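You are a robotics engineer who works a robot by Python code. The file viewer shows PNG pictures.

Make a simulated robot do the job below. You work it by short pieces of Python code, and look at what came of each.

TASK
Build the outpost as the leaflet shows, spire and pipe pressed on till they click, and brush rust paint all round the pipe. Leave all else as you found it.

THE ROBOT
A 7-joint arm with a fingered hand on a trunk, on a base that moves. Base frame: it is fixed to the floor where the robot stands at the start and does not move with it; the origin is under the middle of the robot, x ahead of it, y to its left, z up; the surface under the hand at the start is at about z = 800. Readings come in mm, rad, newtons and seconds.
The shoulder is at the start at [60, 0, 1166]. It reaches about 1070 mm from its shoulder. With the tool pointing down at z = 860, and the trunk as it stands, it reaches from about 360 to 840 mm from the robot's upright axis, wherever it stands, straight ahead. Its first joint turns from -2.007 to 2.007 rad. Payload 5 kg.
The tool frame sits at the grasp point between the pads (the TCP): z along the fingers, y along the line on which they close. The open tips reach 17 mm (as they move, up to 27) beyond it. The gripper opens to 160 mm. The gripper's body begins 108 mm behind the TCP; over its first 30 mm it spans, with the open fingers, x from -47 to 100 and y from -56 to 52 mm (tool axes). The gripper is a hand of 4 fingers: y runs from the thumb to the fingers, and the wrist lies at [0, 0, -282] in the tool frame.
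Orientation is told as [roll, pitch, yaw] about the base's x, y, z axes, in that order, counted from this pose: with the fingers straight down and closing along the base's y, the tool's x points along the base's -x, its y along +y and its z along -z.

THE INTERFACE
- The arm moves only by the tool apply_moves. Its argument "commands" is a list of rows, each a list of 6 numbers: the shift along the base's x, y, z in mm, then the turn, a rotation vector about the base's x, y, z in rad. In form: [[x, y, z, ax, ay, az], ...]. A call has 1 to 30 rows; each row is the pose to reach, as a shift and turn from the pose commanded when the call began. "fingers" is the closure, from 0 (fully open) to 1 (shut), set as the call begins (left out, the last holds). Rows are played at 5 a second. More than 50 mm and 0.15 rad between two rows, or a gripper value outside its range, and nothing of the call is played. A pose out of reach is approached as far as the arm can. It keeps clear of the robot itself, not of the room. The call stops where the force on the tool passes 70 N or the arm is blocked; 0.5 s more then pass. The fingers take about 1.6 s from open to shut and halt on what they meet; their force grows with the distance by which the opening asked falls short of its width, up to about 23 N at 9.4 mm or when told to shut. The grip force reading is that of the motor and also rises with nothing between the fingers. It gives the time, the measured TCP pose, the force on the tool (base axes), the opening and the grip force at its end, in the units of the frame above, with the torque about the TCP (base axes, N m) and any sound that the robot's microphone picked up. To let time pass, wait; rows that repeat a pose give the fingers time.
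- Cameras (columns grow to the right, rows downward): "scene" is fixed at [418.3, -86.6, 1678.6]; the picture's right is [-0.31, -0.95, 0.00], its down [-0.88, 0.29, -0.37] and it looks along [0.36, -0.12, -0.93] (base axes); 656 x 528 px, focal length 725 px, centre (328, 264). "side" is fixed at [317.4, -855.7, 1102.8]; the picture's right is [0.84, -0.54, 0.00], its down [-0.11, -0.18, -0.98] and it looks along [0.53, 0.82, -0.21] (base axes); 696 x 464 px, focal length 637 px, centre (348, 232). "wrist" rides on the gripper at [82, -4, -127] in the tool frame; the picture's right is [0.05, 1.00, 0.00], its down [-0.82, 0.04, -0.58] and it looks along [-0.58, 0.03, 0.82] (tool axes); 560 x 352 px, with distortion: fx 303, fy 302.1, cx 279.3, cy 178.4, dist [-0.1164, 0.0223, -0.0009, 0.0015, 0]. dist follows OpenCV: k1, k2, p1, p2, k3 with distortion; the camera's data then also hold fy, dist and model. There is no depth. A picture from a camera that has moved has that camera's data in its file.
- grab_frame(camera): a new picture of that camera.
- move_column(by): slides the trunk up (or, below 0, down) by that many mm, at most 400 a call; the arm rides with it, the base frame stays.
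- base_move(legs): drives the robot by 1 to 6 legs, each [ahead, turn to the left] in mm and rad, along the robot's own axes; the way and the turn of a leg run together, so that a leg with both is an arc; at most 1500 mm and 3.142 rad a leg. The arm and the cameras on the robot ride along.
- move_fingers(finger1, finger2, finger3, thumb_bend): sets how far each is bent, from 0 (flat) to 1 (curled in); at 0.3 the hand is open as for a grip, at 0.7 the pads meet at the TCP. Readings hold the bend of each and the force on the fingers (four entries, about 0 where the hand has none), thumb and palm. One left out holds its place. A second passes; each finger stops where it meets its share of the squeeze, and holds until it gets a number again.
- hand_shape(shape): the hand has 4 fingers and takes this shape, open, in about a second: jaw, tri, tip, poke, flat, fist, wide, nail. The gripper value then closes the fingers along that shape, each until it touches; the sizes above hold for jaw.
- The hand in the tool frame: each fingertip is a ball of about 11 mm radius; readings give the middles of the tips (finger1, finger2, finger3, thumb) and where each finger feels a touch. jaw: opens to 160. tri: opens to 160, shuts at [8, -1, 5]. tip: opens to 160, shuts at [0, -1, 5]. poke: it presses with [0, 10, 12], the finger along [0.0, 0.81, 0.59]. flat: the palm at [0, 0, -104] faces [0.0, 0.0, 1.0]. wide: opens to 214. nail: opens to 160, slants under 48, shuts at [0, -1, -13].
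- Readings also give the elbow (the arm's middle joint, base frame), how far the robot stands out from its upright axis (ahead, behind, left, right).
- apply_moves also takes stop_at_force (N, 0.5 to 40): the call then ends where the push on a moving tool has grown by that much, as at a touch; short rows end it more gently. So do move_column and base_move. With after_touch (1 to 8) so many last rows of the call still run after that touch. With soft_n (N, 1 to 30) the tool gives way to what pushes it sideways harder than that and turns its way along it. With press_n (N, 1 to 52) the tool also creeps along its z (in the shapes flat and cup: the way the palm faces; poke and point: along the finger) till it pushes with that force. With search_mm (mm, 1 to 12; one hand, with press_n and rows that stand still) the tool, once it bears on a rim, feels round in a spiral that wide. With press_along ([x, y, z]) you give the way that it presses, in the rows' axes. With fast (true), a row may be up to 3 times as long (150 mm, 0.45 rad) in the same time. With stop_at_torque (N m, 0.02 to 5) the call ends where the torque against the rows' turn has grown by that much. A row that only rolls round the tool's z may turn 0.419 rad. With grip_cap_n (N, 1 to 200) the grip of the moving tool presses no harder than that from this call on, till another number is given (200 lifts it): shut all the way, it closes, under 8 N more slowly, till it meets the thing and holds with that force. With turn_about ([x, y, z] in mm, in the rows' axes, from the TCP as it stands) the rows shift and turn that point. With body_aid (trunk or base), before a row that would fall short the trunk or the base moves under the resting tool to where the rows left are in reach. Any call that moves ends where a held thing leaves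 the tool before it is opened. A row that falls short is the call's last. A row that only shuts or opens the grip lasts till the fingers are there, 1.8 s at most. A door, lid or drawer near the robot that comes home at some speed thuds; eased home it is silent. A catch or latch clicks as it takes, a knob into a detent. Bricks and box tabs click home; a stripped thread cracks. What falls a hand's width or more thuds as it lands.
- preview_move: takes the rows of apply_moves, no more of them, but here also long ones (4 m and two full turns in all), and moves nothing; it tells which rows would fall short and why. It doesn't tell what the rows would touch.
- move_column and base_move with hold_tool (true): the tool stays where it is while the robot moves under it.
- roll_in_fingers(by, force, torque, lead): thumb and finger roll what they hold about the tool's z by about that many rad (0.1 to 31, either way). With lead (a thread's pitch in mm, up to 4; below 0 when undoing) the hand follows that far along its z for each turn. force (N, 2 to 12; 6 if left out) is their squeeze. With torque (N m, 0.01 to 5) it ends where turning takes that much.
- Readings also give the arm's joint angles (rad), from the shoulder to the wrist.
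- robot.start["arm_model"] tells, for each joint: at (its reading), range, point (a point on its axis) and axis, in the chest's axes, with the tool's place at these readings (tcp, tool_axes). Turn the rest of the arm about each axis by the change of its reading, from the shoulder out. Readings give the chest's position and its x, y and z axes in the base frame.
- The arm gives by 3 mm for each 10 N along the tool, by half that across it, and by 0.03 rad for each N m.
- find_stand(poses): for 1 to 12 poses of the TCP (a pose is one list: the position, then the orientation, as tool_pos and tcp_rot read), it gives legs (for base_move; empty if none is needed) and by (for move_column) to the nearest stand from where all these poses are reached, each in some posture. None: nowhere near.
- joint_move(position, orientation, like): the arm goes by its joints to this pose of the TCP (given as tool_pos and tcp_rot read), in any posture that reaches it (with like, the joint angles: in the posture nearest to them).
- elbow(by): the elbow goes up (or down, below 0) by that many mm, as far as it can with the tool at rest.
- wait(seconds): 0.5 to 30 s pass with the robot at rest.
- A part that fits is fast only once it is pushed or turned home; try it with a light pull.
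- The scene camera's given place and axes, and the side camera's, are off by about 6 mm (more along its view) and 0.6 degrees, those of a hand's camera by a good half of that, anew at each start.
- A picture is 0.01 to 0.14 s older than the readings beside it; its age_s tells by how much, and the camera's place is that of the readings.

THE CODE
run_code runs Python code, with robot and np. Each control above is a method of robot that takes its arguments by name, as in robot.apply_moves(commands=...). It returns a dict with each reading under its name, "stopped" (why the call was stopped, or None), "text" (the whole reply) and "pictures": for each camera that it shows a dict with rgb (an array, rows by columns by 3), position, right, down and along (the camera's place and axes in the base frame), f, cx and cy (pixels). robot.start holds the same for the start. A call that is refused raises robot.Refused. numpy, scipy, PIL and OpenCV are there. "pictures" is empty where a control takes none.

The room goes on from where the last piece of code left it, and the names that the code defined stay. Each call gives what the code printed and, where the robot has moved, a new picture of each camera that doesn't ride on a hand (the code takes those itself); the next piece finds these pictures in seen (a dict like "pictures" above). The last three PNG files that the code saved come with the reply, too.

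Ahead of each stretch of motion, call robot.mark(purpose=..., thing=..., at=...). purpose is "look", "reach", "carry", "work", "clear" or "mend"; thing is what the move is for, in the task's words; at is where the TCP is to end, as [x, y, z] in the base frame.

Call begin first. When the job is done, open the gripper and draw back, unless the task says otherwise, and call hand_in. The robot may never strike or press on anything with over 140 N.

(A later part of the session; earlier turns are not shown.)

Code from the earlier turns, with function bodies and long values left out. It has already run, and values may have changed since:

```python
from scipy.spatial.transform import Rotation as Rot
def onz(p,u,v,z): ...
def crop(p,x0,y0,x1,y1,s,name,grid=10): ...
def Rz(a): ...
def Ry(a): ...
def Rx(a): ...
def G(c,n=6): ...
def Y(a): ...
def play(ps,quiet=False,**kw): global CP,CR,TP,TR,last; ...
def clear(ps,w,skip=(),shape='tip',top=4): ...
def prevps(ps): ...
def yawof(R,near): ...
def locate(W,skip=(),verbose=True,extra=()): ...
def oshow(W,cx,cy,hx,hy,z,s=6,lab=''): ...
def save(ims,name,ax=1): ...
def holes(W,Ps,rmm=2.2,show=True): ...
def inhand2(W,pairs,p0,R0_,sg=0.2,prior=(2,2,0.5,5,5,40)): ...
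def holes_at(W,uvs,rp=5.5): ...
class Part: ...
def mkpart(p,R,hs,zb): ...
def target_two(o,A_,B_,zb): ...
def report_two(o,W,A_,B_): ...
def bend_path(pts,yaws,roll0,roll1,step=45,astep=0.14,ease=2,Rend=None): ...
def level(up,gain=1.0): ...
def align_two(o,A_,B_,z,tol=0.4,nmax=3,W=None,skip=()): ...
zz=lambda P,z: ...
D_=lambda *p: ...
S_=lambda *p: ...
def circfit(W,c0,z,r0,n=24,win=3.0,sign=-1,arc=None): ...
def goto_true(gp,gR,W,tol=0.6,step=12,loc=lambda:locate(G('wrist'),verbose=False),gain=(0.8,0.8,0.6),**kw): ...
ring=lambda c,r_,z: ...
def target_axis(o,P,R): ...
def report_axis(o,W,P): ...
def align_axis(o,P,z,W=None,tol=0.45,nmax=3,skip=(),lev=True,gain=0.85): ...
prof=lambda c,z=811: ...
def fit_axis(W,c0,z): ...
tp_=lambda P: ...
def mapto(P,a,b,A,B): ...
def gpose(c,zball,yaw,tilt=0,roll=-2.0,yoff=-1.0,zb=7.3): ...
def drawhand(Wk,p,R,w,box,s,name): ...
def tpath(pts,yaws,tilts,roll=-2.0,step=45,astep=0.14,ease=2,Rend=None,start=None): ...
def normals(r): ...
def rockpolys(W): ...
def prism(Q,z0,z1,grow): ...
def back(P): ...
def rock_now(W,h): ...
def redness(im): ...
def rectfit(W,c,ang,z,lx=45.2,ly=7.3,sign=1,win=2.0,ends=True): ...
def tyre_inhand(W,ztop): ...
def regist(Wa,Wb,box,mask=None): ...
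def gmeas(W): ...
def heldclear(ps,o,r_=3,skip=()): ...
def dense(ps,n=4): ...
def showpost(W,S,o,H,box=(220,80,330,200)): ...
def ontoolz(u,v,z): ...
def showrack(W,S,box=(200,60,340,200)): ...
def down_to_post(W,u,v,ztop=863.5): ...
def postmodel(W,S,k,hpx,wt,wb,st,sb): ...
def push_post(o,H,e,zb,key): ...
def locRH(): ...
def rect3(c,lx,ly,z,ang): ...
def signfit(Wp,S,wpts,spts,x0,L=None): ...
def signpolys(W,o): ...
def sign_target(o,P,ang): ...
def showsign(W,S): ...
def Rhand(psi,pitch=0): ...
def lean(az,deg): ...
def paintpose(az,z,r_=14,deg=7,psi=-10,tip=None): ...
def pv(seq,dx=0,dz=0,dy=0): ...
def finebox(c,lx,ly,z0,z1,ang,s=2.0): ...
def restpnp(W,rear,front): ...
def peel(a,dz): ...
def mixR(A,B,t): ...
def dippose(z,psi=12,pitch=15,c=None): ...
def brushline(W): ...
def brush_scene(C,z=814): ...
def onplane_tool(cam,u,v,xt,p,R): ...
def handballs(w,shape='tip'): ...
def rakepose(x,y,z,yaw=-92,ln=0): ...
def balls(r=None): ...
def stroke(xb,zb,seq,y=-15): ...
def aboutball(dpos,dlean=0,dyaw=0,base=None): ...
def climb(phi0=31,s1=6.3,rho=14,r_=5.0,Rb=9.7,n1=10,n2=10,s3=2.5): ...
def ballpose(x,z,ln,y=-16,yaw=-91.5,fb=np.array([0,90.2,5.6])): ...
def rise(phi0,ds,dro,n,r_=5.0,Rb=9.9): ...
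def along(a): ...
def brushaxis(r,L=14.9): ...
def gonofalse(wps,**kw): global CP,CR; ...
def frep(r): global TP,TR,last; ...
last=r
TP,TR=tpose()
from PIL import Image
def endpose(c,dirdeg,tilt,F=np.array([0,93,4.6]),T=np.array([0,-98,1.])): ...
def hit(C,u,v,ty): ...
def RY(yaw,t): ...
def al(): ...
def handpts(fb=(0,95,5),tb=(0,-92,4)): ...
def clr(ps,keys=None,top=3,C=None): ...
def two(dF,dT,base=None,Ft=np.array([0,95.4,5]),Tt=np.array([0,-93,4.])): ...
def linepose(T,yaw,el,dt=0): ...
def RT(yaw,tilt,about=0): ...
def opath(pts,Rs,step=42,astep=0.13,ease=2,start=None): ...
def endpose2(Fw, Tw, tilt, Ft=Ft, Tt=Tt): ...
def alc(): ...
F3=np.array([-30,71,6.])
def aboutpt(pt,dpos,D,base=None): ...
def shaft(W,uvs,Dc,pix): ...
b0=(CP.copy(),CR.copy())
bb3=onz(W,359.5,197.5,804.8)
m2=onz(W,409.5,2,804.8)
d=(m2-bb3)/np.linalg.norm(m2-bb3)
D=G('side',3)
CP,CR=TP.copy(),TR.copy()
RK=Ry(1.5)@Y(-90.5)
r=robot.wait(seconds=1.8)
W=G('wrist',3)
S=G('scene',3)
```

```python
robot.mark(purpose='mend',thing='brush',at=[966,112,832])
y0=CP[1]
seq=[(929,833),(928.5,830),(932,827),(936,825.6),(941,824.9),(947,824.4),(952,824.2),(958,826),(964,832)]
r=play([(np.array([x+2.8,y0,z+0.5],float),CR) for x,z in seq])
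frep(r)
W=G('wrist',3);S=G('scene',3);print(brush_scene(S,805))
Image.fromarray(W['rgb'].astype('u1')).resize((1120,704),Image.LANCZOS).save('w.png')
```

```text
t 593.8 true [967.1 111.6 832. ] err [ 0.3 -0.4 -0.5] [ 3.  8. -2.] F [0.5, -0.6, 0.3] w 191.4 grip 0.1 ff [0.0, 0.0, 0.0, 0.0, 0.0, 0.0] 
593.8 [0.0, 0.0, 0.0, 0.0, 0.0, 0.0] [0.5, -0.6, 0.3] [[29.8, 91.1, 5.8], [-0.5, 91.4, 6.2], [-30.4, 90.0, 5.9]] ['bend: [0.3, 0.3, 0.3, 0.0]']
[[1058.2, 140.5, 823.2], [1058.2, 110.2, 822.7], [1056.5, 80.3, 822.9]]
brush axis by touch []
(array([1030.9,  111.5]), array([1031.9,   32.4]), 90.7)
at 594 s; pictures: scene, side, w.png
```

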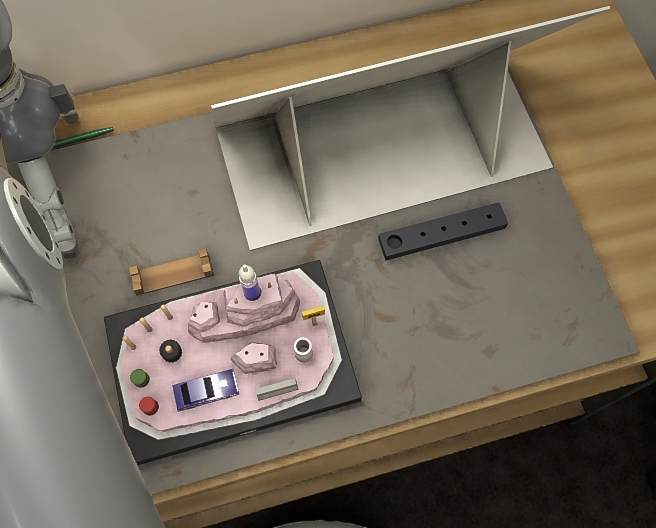

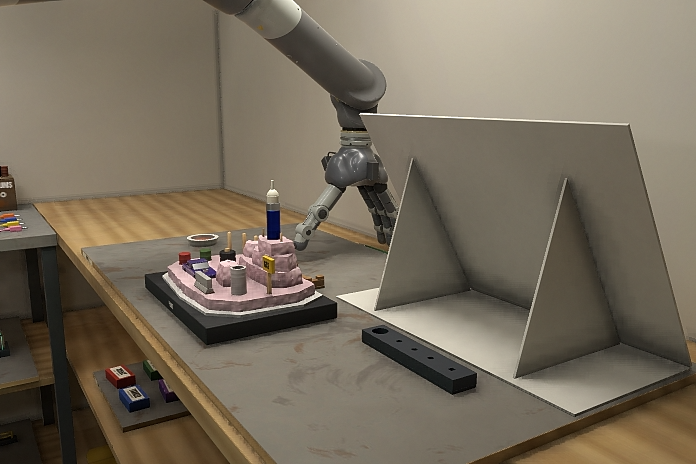

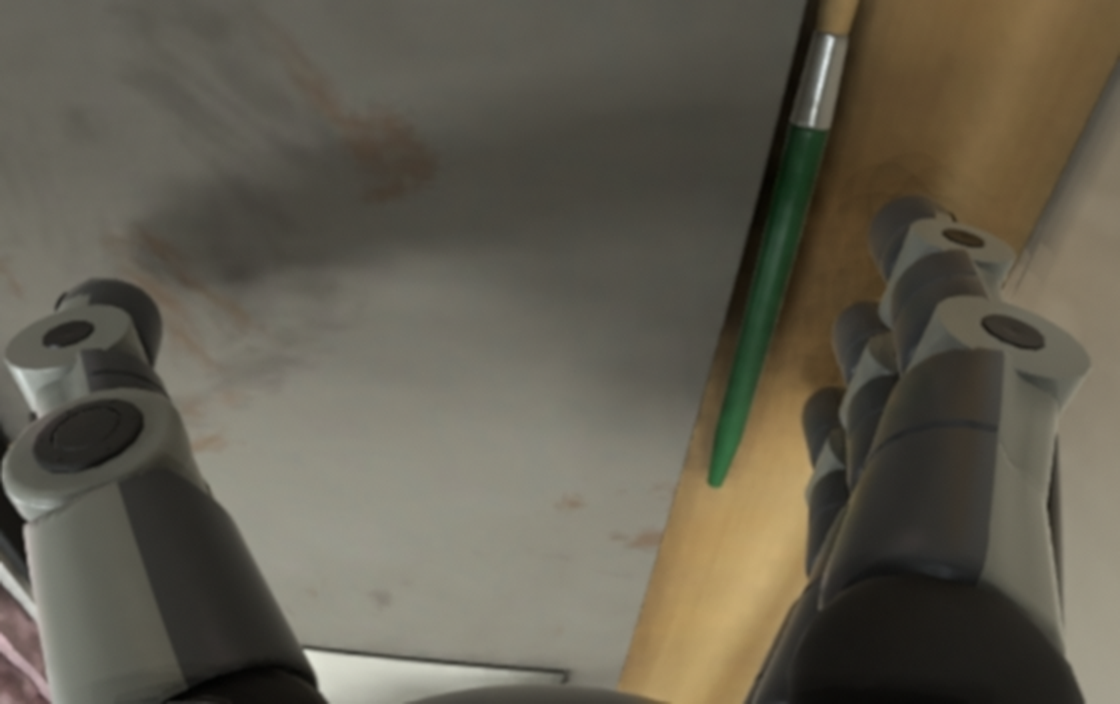

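```python
def bstroke(seq,ox=91.3,oz=9.7):
    r=play([(np.array([x-ox,CP[1],z+oz],float),CR) for x,z in seq]);frep(r)
    global W,S
    W=G('wrist',3);S=G('scene',3);print(brush_scene(S,805))
    Image.fromarray(W['rgb'].astype('u1')).resize((1120,704),Image.LANCZOS).save('w.png')
bstroke([(1052,826),(1038,827),(1026,826),(1023.5,823.5),(1024,821),(1026.5,818.3),(1031,817.6),(1037,817.7),(1043,817.5),(1049,817.5),(1055,821),(1058,826)])
```

```text
t 596.7 true [966.2 111.8 835.2] err [-0.5 -0.2 -0.5] [ 0.  8. -2.] F [-0.7, 0.1, -0.6] w 191.5 grip 0.1 ff [0.0, 0.0, 0.0, 0.0, 0.0, 0.1] 
596.7 [0.0, 0.0, 0.0, 0.0, 0.0, 0.1] [-0.7, 0.1, -0.6] [[29.8, 91.1, 5.8], [0.1, 91.4, 6.7], [-29.5, 90.2, 5.4]] ['bend: [0.29, 0.3, 0.3, 0.0]']
[[1057.3, 140.6, 826.3], [1057.3, 110.9, 825.4], [1055.8, 81.4, 826.7]]
brush axis by touch []
(array([1046.5,  108.5]), array([1047.4,   32.2]), 90.7)
at 597 s; pictures: scene, side, w.png
```

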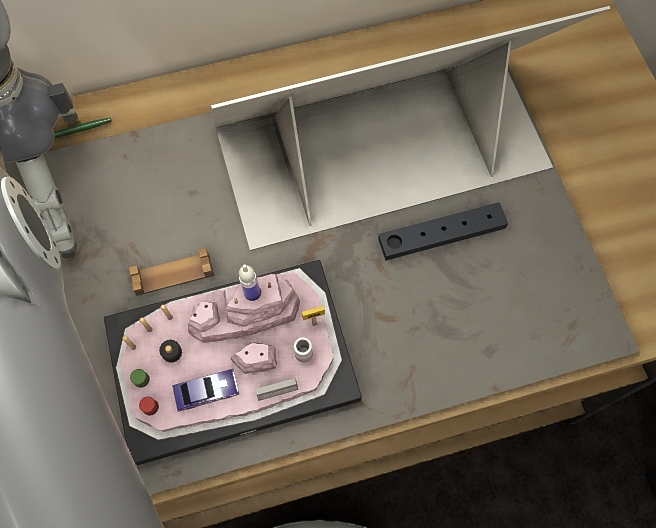

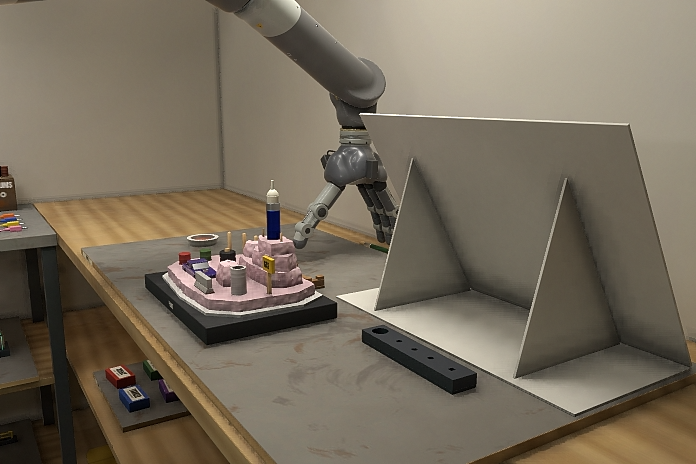

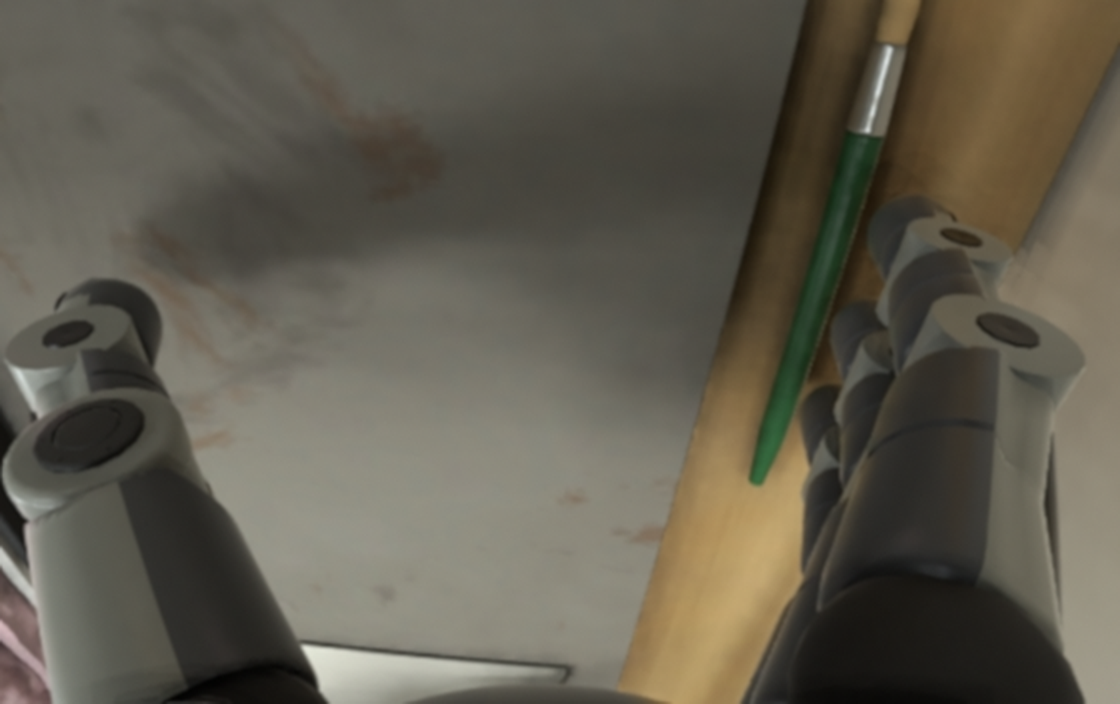

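```python
bb3=onz(W,378.7,242,804.8);m2=onz(W,445.5,21.5,804.8);d=(m2-bb3)/np.linalg.norm(m2-bb3);bt3=bb3+170*d;n=np.array([d[1],-d[0],0]);print(bb3,bt3,np.degrees(np.arctan2(d[1],d[0])))
Ft=np.array([0,88,6.]);Tt=np.array([0,-90,4.])
Tw=bb3+5*d;Tw[2]=814.1;Fw=Tw+178*d;Fw[2]=813
pE,RE=endpose2(Fw,Tw,12,Ft,Tt);print(pE,yawof(RE,0),(pE+RE@[30,124,-14]).round(1));clr([(pE,RE)])
robot.mark(purpose='mend',thing='brush',at=[float(v) for v in pE])
ps=opath([(968,114,852),(990,120,858),(1025,124,852),pE+[-3,0,22]],[RT(-80,0),RT(-45,5),RT(-12,11),RE],step=35,astep=0.14,ease=2);print(len(ps));clear(ps,190,shape='rake',top=2)
if prevps(ps+[(pE,RE)]):
    r=play(ps)
    r=robot.hand_shape(shape='tip');frep(r);print(r['fingertips'])
    W=G('wrist',3)
    Image.fromarray(W['rgb'].astype('u1')).resize((1120,704),Image.LANCZOS).save('w.png')
```

```text
[1050.4   27.3  804.8] [1047.6  197.3  804.8] 90.95667626391477
[1047.8  122.3  818.4] 1.090517378043259 [1013.2  245.6  826.5]
clear [('wall', 10.5), ('stand', 138.0), ('rest', 156.6)]
14
clearance [('wall', 20.1), ('rest', 53.0)]
every row is in reach
t 600.1 true [1044.6  121.1  839.8] err [-0.2 -1.1 -0.6] [-8.  1. -2.] F [0.0, -0.7, 0.3] w 190.7 grip 0.0 ff [0.0, 0.1, 0.1, 0.1, 0.0, 0.1] 
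601.0 [0.0, 0.1, 0.0, 0.0, 0.0, 0.0] [0.0, 0.6, 0.7] [[29.7, 121.0, -11.7], [0.1, 91.4, 6.7], [-30.9, 122.4, -11.8]] ['bend: [0.05, 0.3, 0.03, 0.22]']
[[1011.3, 241.9, 844.4], [1044.5, 212.7, 832.6], [1070.5, 244.2, 857.0]]
brush axis by touch []
[[29.7, 121.0, -11.7], [0.1, 91.4, 6.7], [-30.9, 122.4, -11.8], [0.7, -94.2, 4.3]]
at 601 s; pictures: scene, side, w.png
```

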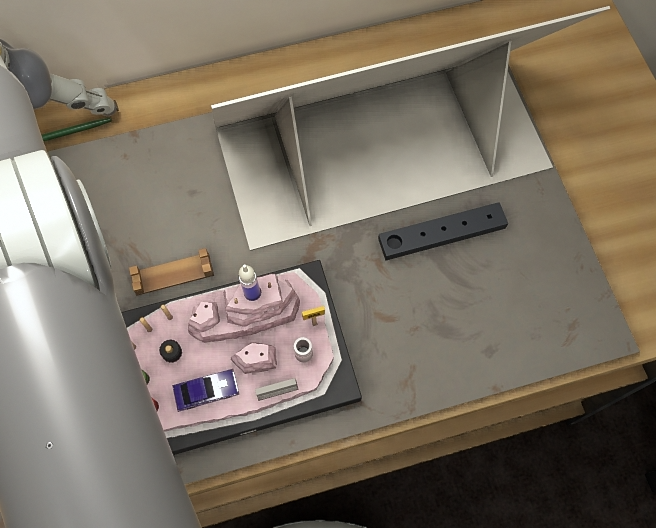

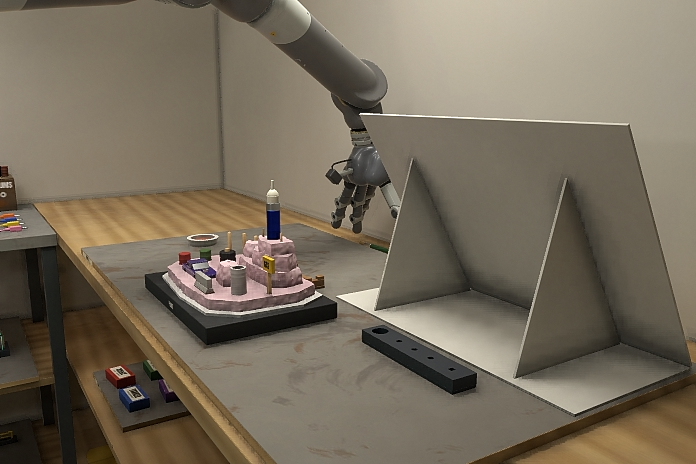

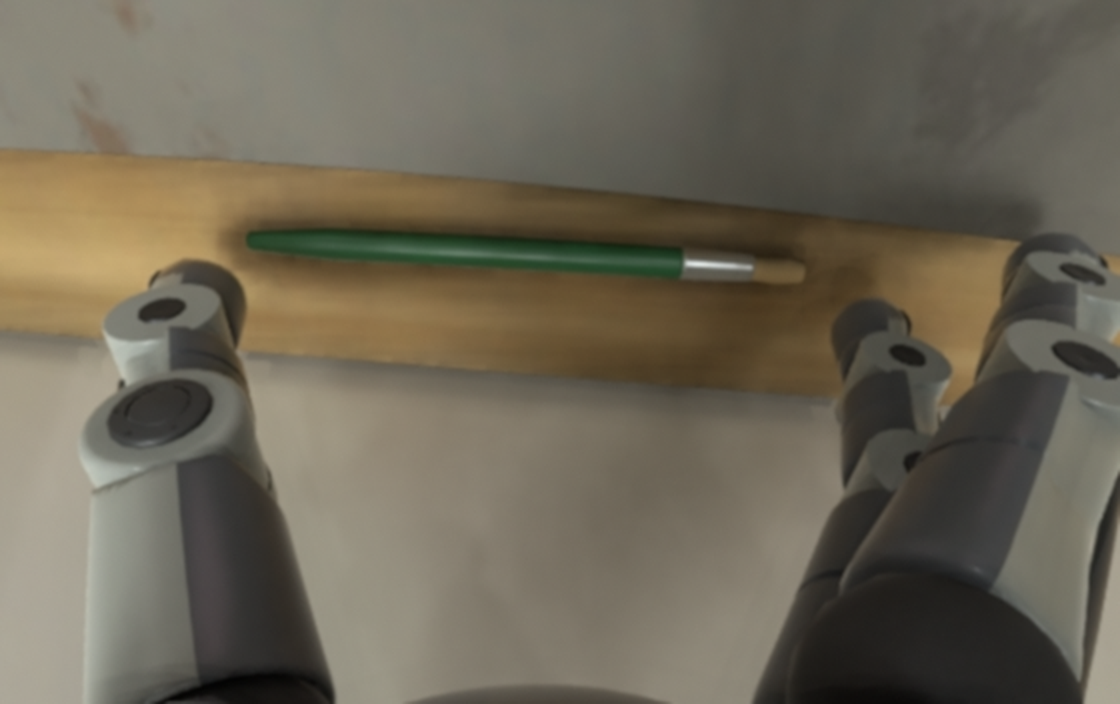

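```python
bb3=onz(W,123.3,119.7,804.8);bt3=onz(W,402.3,136.3,804.8);print(bb3,bt3,np.linalg.norm(bt3-bb3));d=(bt3-bb3)/np.linalg.norm(bt3-bb3);n=np.array([d[1],-d[0],0])
Ft=np.array([0,88.7,6.3]);Tt=np.array([0,-90.7,4.])
def rel():
    B=balls();F,T=B[1],B[3]
    print('thumb s',round((T-bb3)@d,1),'side',round((T-bb3)@n,1),'z',T[2].round(1),'| finger beyond',round((F-bt3)@d,1),'side',round((F-bt3)@n,1),'z',F[2].round(1),last['fingertips'][1],last['fingertips'][3]);return F,T
Tw=bb3+4.5*d;Tw[2]=824.5;Fw=Tw+179.4*d;Fw[2]=821.5
dT=Tw-(TP+TR@Tt);dF=Fw-(TP+TR@Ft);print(dT,dF)
r=play([two(dF*s,dT*s,None,Ft,Tt) for s in (0.45,0.85,1)],fingers=0.035);F,T=rel()
W=G('wrist',3)
a=crop(W,70,110,170,165,8,'a.png');b=crop(W,380,130,480,185,8,'b.png');save([a,b],'a.png',0)
```

```text
[1047.7   30.8  804.8] [1046.7  201.9  804.8] 171.1532873766379
[  1.    4.6 -11.1] [  2.1   4.6 -11.5]
t 602.0 true [1046.7  126.9  828.4] err [ 0.3 -0.  -0.7] [-6.  2.  3.] F [-0.1, 0.6, -0.5] w 154.6 grip 0.1 ff [0.0, 0.0, 0.1, 0.1, 0.0, 0.0] 
thumb s 7.6 side 1.7 z 825.0 | finger beyond 11.4 side -0.1 z 821.3 [0.2, 86.4, 6.9] [-0.5, -88.6, 3.9]
at 602 s; pictures: scene, side, b.png, a.png
```

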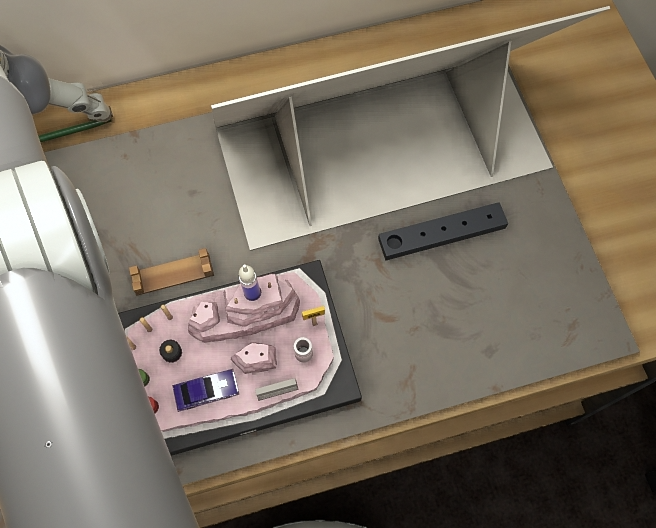

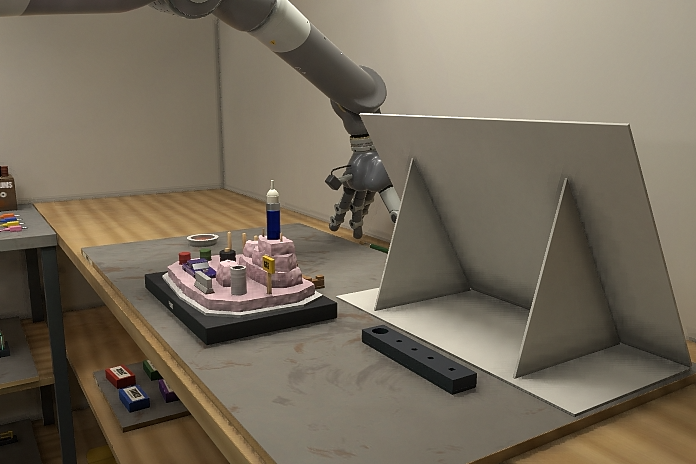

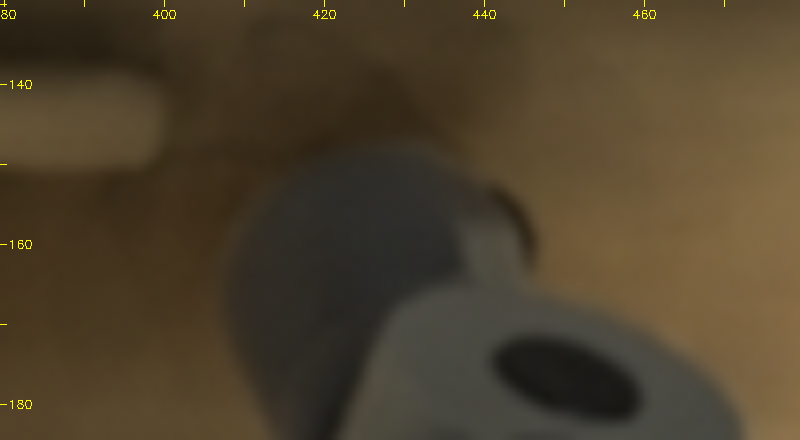

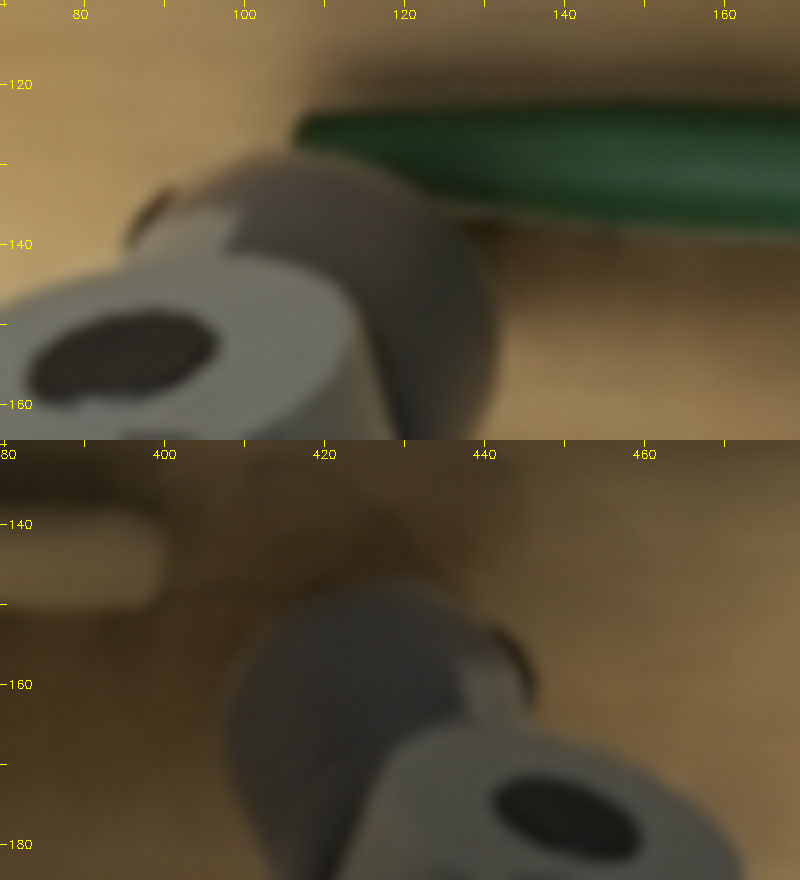

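```python
Ft=np.array([0,86.6,6.5]);Tt=np.array([0,-88.6,4.])
b0=(CP.copy(),CR.copy());dT=d*1.3-n*1.2+[0,0,-10.3];dF=d*1.3+[0,0,-8]
r=play([two(dF*s,dT*s,b0,Ft,Tt) for s in (0.4,0.7,0.9,1)]);F,T=rel();normals(r)
W=G('wrist',3);D=G('side',3)
a=crop(W,70,110,170,165,8,'a.png');b=crop(W,380,130,480,185,8,'b.png');save([a,b],'a.png',0)
b=crop(D,320,215,400,270,10,'b.png')
```

```text
t 603.2 true [1044.6  128.2  820.9] err [-1.1 -0.   0.9] [-20.  -2.   4.] F [0.3, 0.9, 4.4] w 154.5 grip 0.1 ff [0.1, 0.0, 0.2, 0.0, 4.3, 0.1] 
   >> touch: [-, -, -, [1.8, -88.9, 13.1]]
thumb s 5.9 side -1.6 z 817.5 | finger beyond 12.6 side -1.6 z 813.7 [0.2, 86.4, 6.9] [0.2, -91.5, 3.8]
n [ 0.   0.3 -1. ] len 9.8 az 82 el -75
at 603 s; pictures: scene, side, a.png, b.png
```

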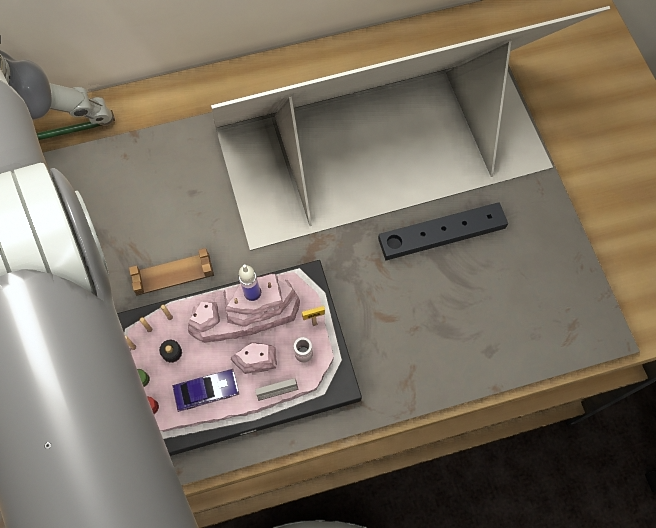

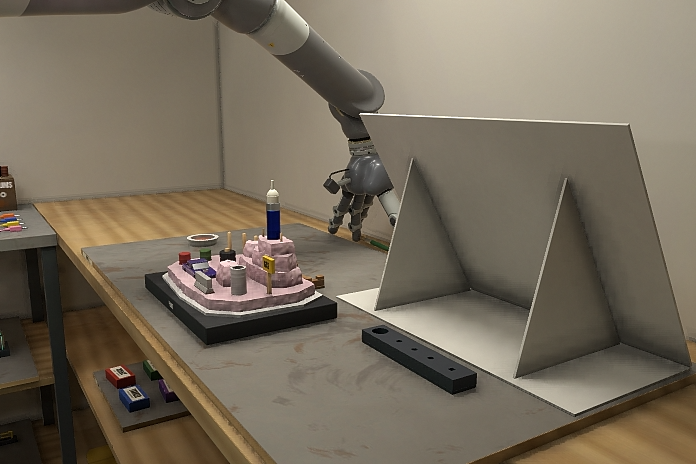

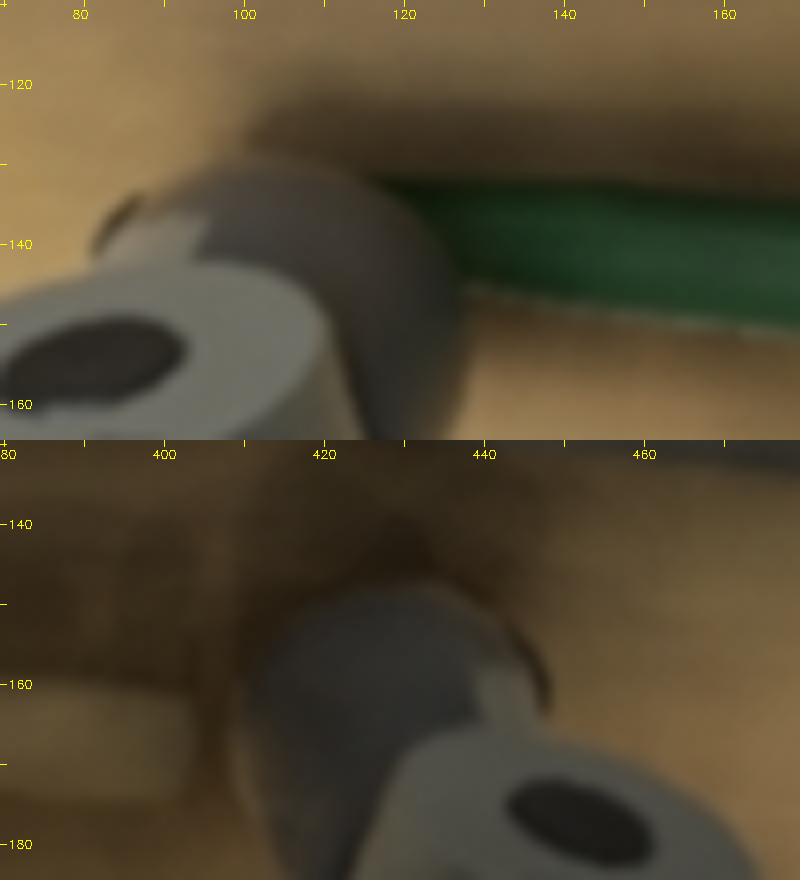

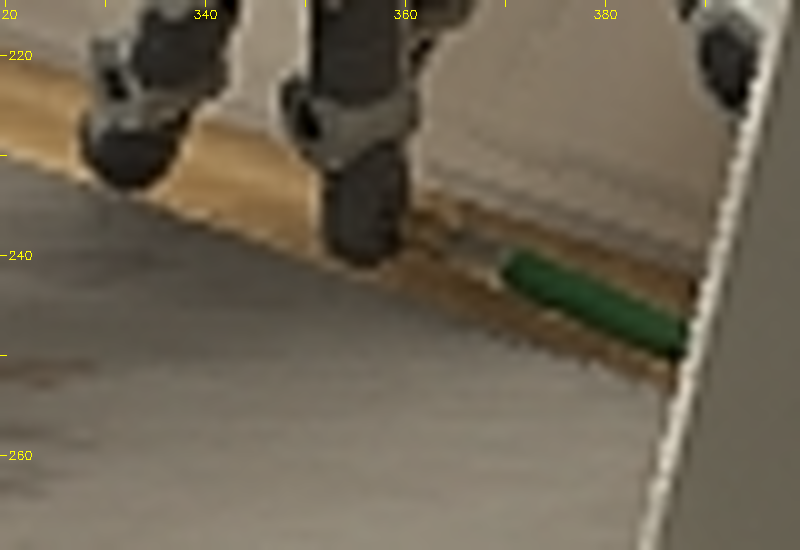

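```python
r=robot.move_fingers(finger2=0.348);frep(r);F,T=rel()
W=G('wrist',3)
a=crop(W,70,110,170,165,8,'a.png');b=crop(W,380,130,480,185,8,'b.png');save([a,b],'a.png',0)
```

```text
604.5 [0.1, 0.0, 0.0, 0.1, 4.3, 0.0] [0.7, 0.5, 4.4] [[29.8, 124.7, -14.9], [-0.3, 84.7, 5.9], [-30.9, 122.4, -11.8]] ['bend: [0.01, 0.33, 0.03, 0.31]', 'touch: [-, -, -, [2.4, -89.4, 13.7]]']
[[1011.2, 252.8, 828.6], [1045.4, 213.0, 814.8], [1071.2, 251.1, 838.4]]
n [-0.   0.2 -1. ] len 10.4 az 92 el -79
brush axis by touch []
thumb s 6.1 side -1.5 z 817.9 | finger beyond 11.1 side -1.3 z 814.8 [-0.3, 84.7, 5.9] [0.2, -91.5, 3.8]
at 604 s; pictures: scene, side, b.png, a.png
```

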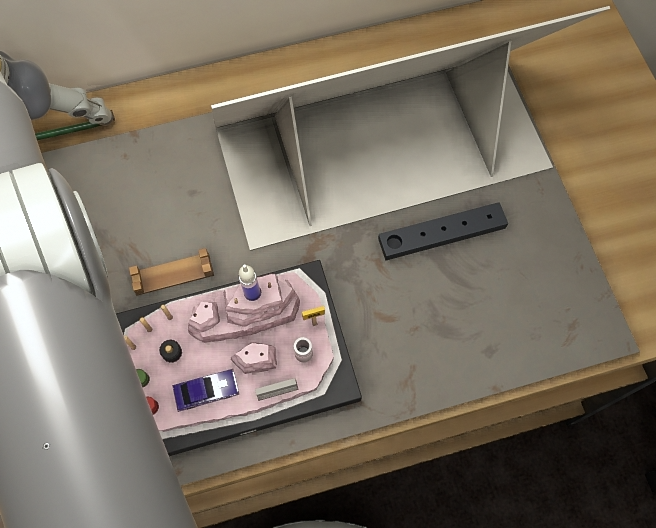

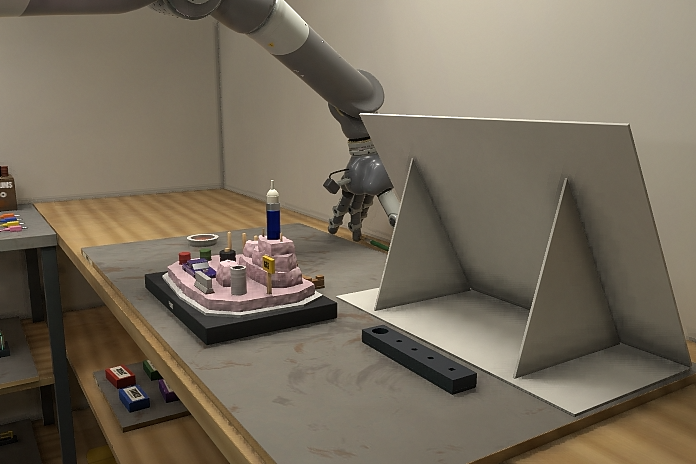

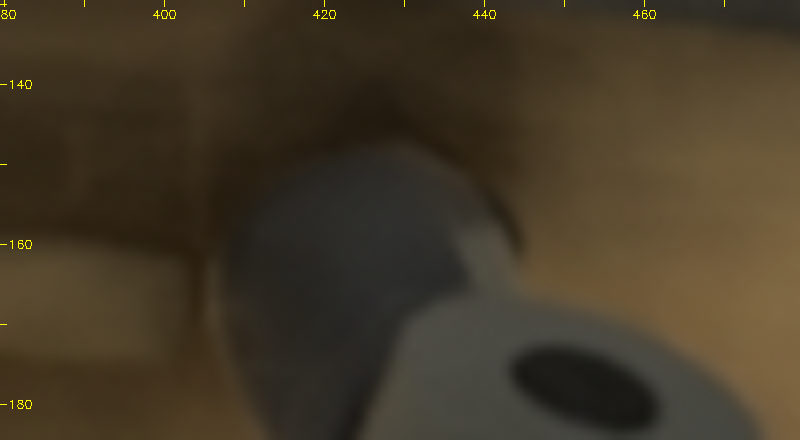

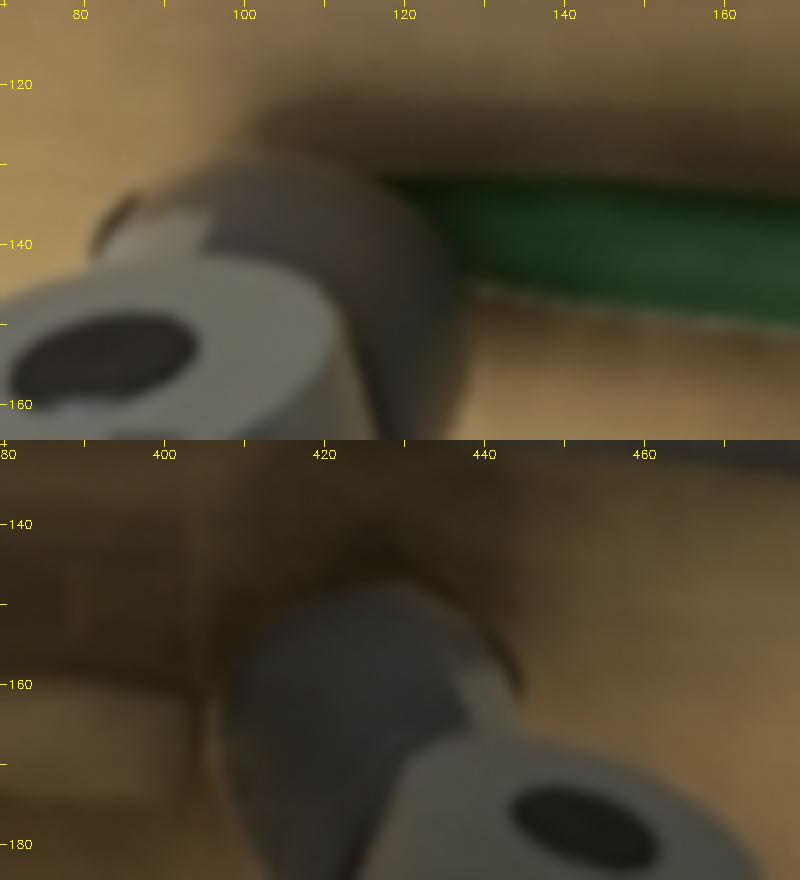

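```python
r=robot.wait(seconds=0.8);frep(r);F,T=rel()
W=G('wrist',3)
a=crop(W,70,110,170,165,8,'a.png');b=crop(W,380,130,480,185,8,'b.png');save([a,b],'a.png',0)
```

```text
605.3 [0.0, 0.1, 0.0, 0.1, 4.2, 0.0] [0.2, 0.3, 4.1] [[29.8, 124.7, -14.9], [-0.1, 81.4, 5.4], [-30.9, 122.4, -11.8]] ['bend: [0.01, 0.34, 0.03, 0.31]', 'touch: [-, -, -, [1.4, -89.2, 14.1]]']
[[1011.2, 252.8, 828.6], [1045.1, 209.7, 815.3], [1071.2, 251.1, 838.4]]
n [ 0.1  0.2 -1. ] len 10.6 az 67 el -77
brush axis by touch []
thumb s 6.1 side -1.5 z 817.9 | finger beyond 7.8 side -1.6 z 815.3 [-0.1, 81.4, 5.4] [0.2, -91.5, 3.8]
at 605 s; pictures: scene, side, b.png, a.png
```

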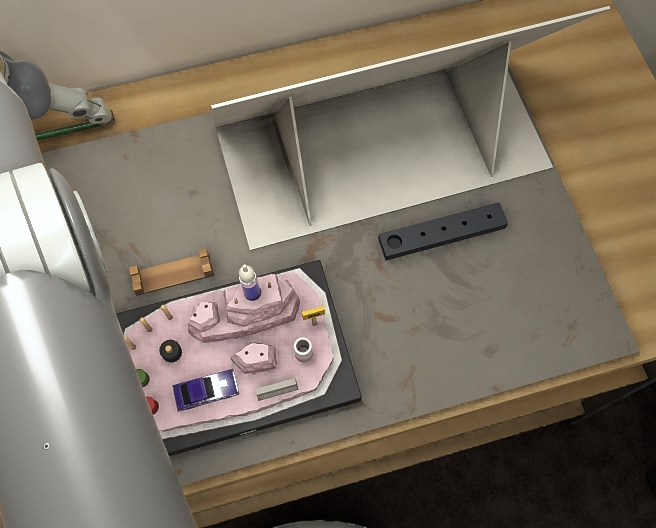

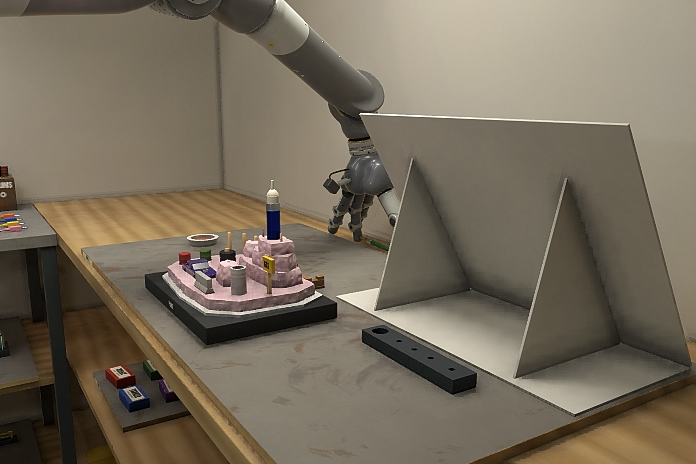

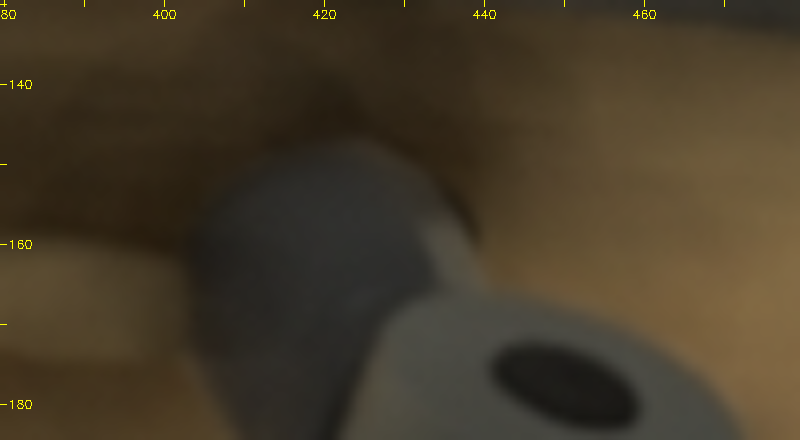

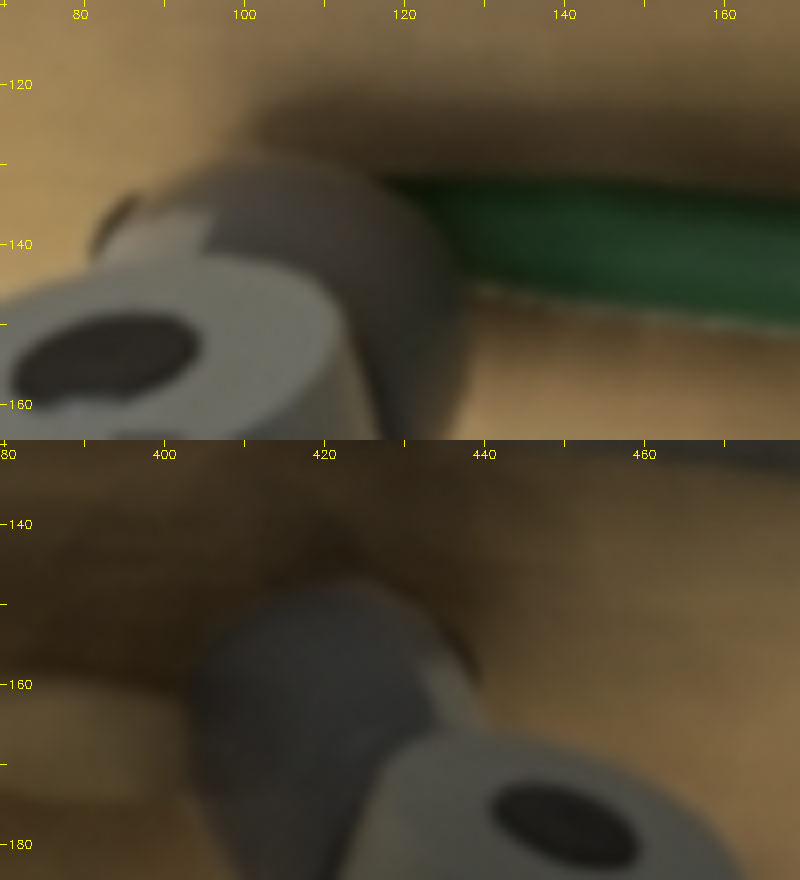

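```python
r=robot.move_fingers(finger2=0.366);frep(r);F,T=rel()
W=G('wrist',3)
a=crop(W,70,110,170,165,8,'a.png');b=crop(W,380,130,480,185,8,'b.png');save([a,b],'a.png',0)
```

```text
606.5 [0.0, 1.9, 0.0, 0.1, 4.4, 0.1] [-0.4, 1.4, 4.0] [[29.8, 124.7, -14.9], [-0.5, 79.3, 6.6], [-30.9, 122.4, -11.8]] ['bend: [0.01, 0.36, 0.03, 0.31]', 'touch: [-, [0.2, 70.1, 6.7], -, [1.9, -90.7, 14.5]]']
[[1011.6, 253.5, 828.6], [1046.2, 208.3, 814.3], [1071.6, 251.8, 838.4]]
n [-0.1 -1.  -0. ] len 9.2 az -94 el -1
n [ 0.1  0.1 -1. ] len 10.9 az 52 el -85
brush axis by touch [[1045.2, 193.4, 813.9]]
thumb s 6.8 side -1.1 z 817.8 | finger beyond 6.4 side -0.5 z 814.3 [-0.5, 79.3, 6.6] [0.2, -91.5, 3.8]
at 606 s; pictures: scene, side, b.png, a.png
```

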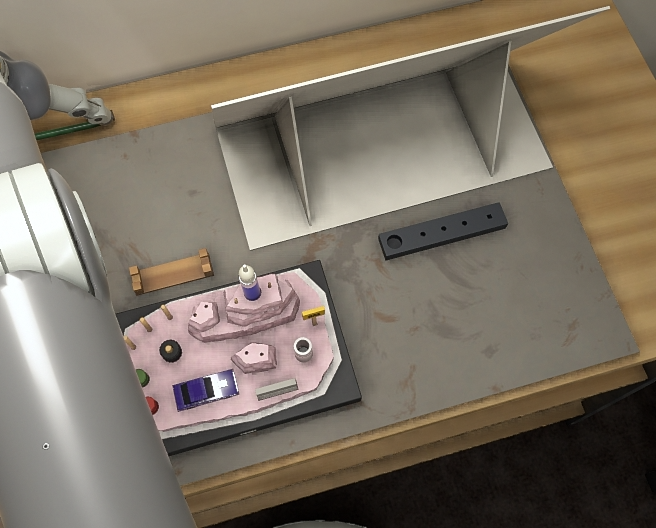

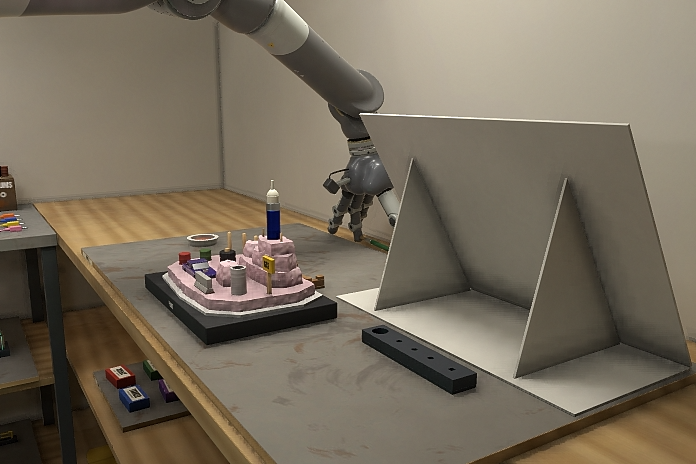

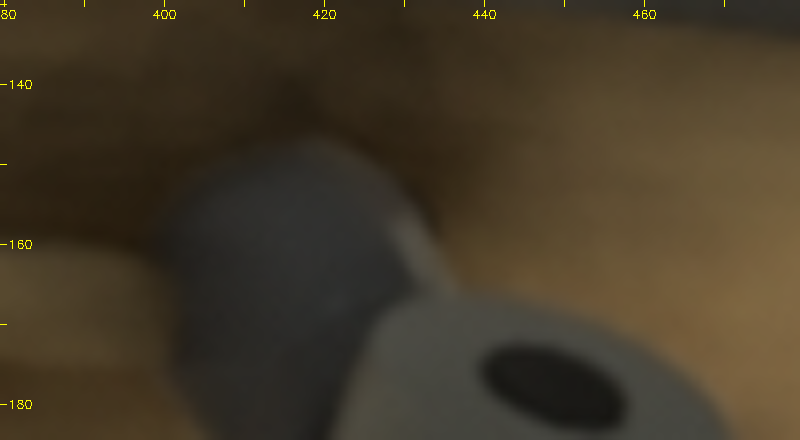

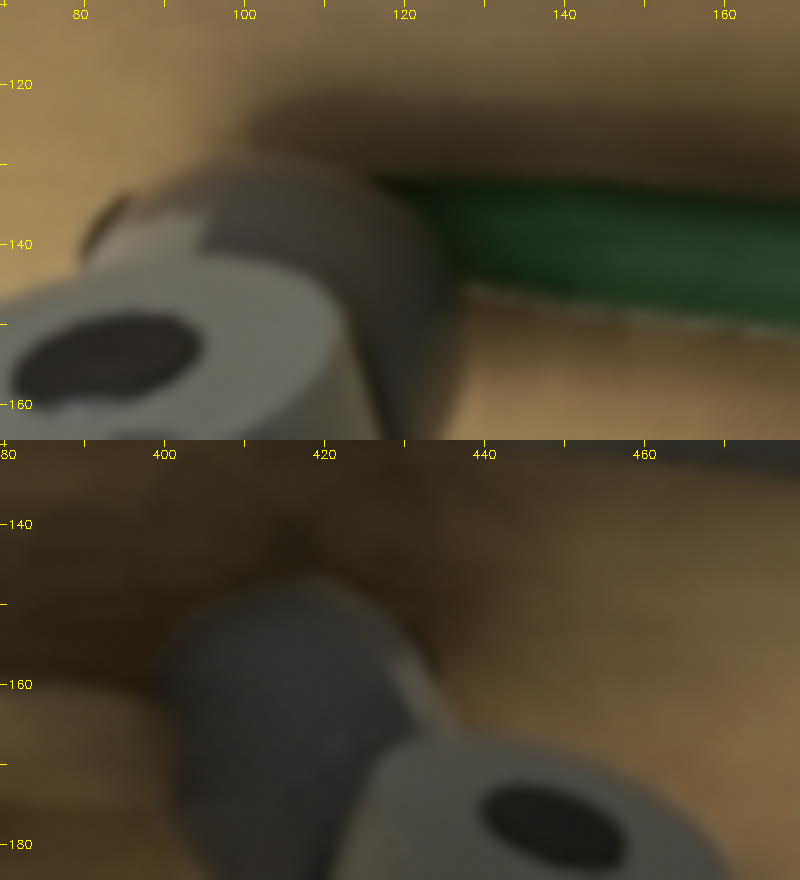

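```python
r=robot.move_fingers(finger2=0.374);frep(r)
Pv=np.array([*(bb3+2.5*d)[:2],800.3]);Pt=TR.T@(Pv-TP);b0=(CP.copy(),CR.copy());d0=d.copy()
def pivot(psi,pit,back=0,dz=0):
    Dm=Rz(psi)@Rot.from_rotvec(np.radians(pit)*n).as_matrix()
    return aboutpt(Pt,-back*(Rz(psi)@d0)+[0,0,dz],Dm,b0)
print((pivot(0,5)[0]+pivot(0,5)[1]@Ft)-(CP+CR@Ft))
keys=[(0,0.7,0.2),(0.5,2,0.5),(2,3.5,0.8),(4,4.8,1.0),(6,5.6,1.1)]
keys2=[(8,6.2,1.2),(11,6.9,1.4),(15,7.9,1.7),(19,9.1,2.0),(23,10.4,2.3),(27,11.6,2.6),(30.5,12.6,2.8),(33,13.3,3.0),(34,13.5,3.0)]
ps=[pivot(*k) for k in keys];ps2=[pivot(*k) for k in keys2];clr(ps+ps2);print(pv(ps+ps2),ps2[-1][0])
robot.mark(purpose='mend',thing='brush',at=[float(v) for v in ps2[-1][0]])
r=play(ps);frep(r);print(balls()[[1,3]])
W=G('wrist',2)
Image.fromarray(W['rgb'].astype('u1')).resize((1120,704),Image.LANCZOS).save('w.png')
```

```text
607.4 [0.0, 2.3, 0.0, 0.0, 4.4, 0.0] [-0.2, 2.3, 4.5] [[29.8, 124.7, -14.9], [-0.5, 79.3, 6.6], [-29.8, 120.8, -11.3]] ['bend: [0.01, 0.36, 0.04, 0.31]', 'touch: [-, [0.1, 69.9, 6.8], -, [2.6, -89.2, 14.2]]']
[[1011.6, 253.7, 828.7], [1046.2, 208.6, 814.3], [1070.6, 250.4, 837.8]]
n [-0.1 -1.  -0. ] len 9.4 az -93 el -2
n [-0.1  0.2 -1. ] len 11.5 az 102 el -76
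brush axis by touch [[1045.4, 193.7, 813.9]]
[ 0.  -2.2 15.8]
clear [('wall', 12.8), ('stand', 98.8), ('rest', 140.3)]
every row is in reach [998.8 101.6 841.7]
t 608.9 true [1036.5  123.5  828.8] err [ 0.3 -0.2 -0.4] [-23.  -7.  -2.] F [-0.3, 0.9, 4.5] w 204.6 grip 3.5 ff [0.0, 1.7, 0.0, 0.0, 5.3, 0.0] 
   >> touch: [-, [0.5, 68.6, 7.0], -, [2.0, -90.6, 13.8]]
608.9 [0.0, 1.7, 0.0, 0.0, 5.3, 0.0] [-0.3, 0.9, 4.5] [[29.8, 124.7, -14.9], [0.0, 78.3, 5.8], [-29.8, 120.8, -11.3]] ['bend: [0.01, 0.36, 0.04, 0.31]', 'touch: [-, [0.5, 68.6, 7.0], -, [2.0, -90.6, 13.8]]']
[[991.0, 242.7, 848.1], [1029.2, 201.7, 830.1], [1050.1, 244.5, 856.9]]
n [ 0.1 -1.  -0.2] len 9.8 az -85 el -13
n [-0.   0.2 -1. ] len 10.7 az 97 el -78
brush axis by touch [[1030.4, 187.2, 826.9]]
[[1029.2  201.7  830.1]
 [1047.4   32.9  817.3]]
at 609 s; pictures: scene, side, w.png
```

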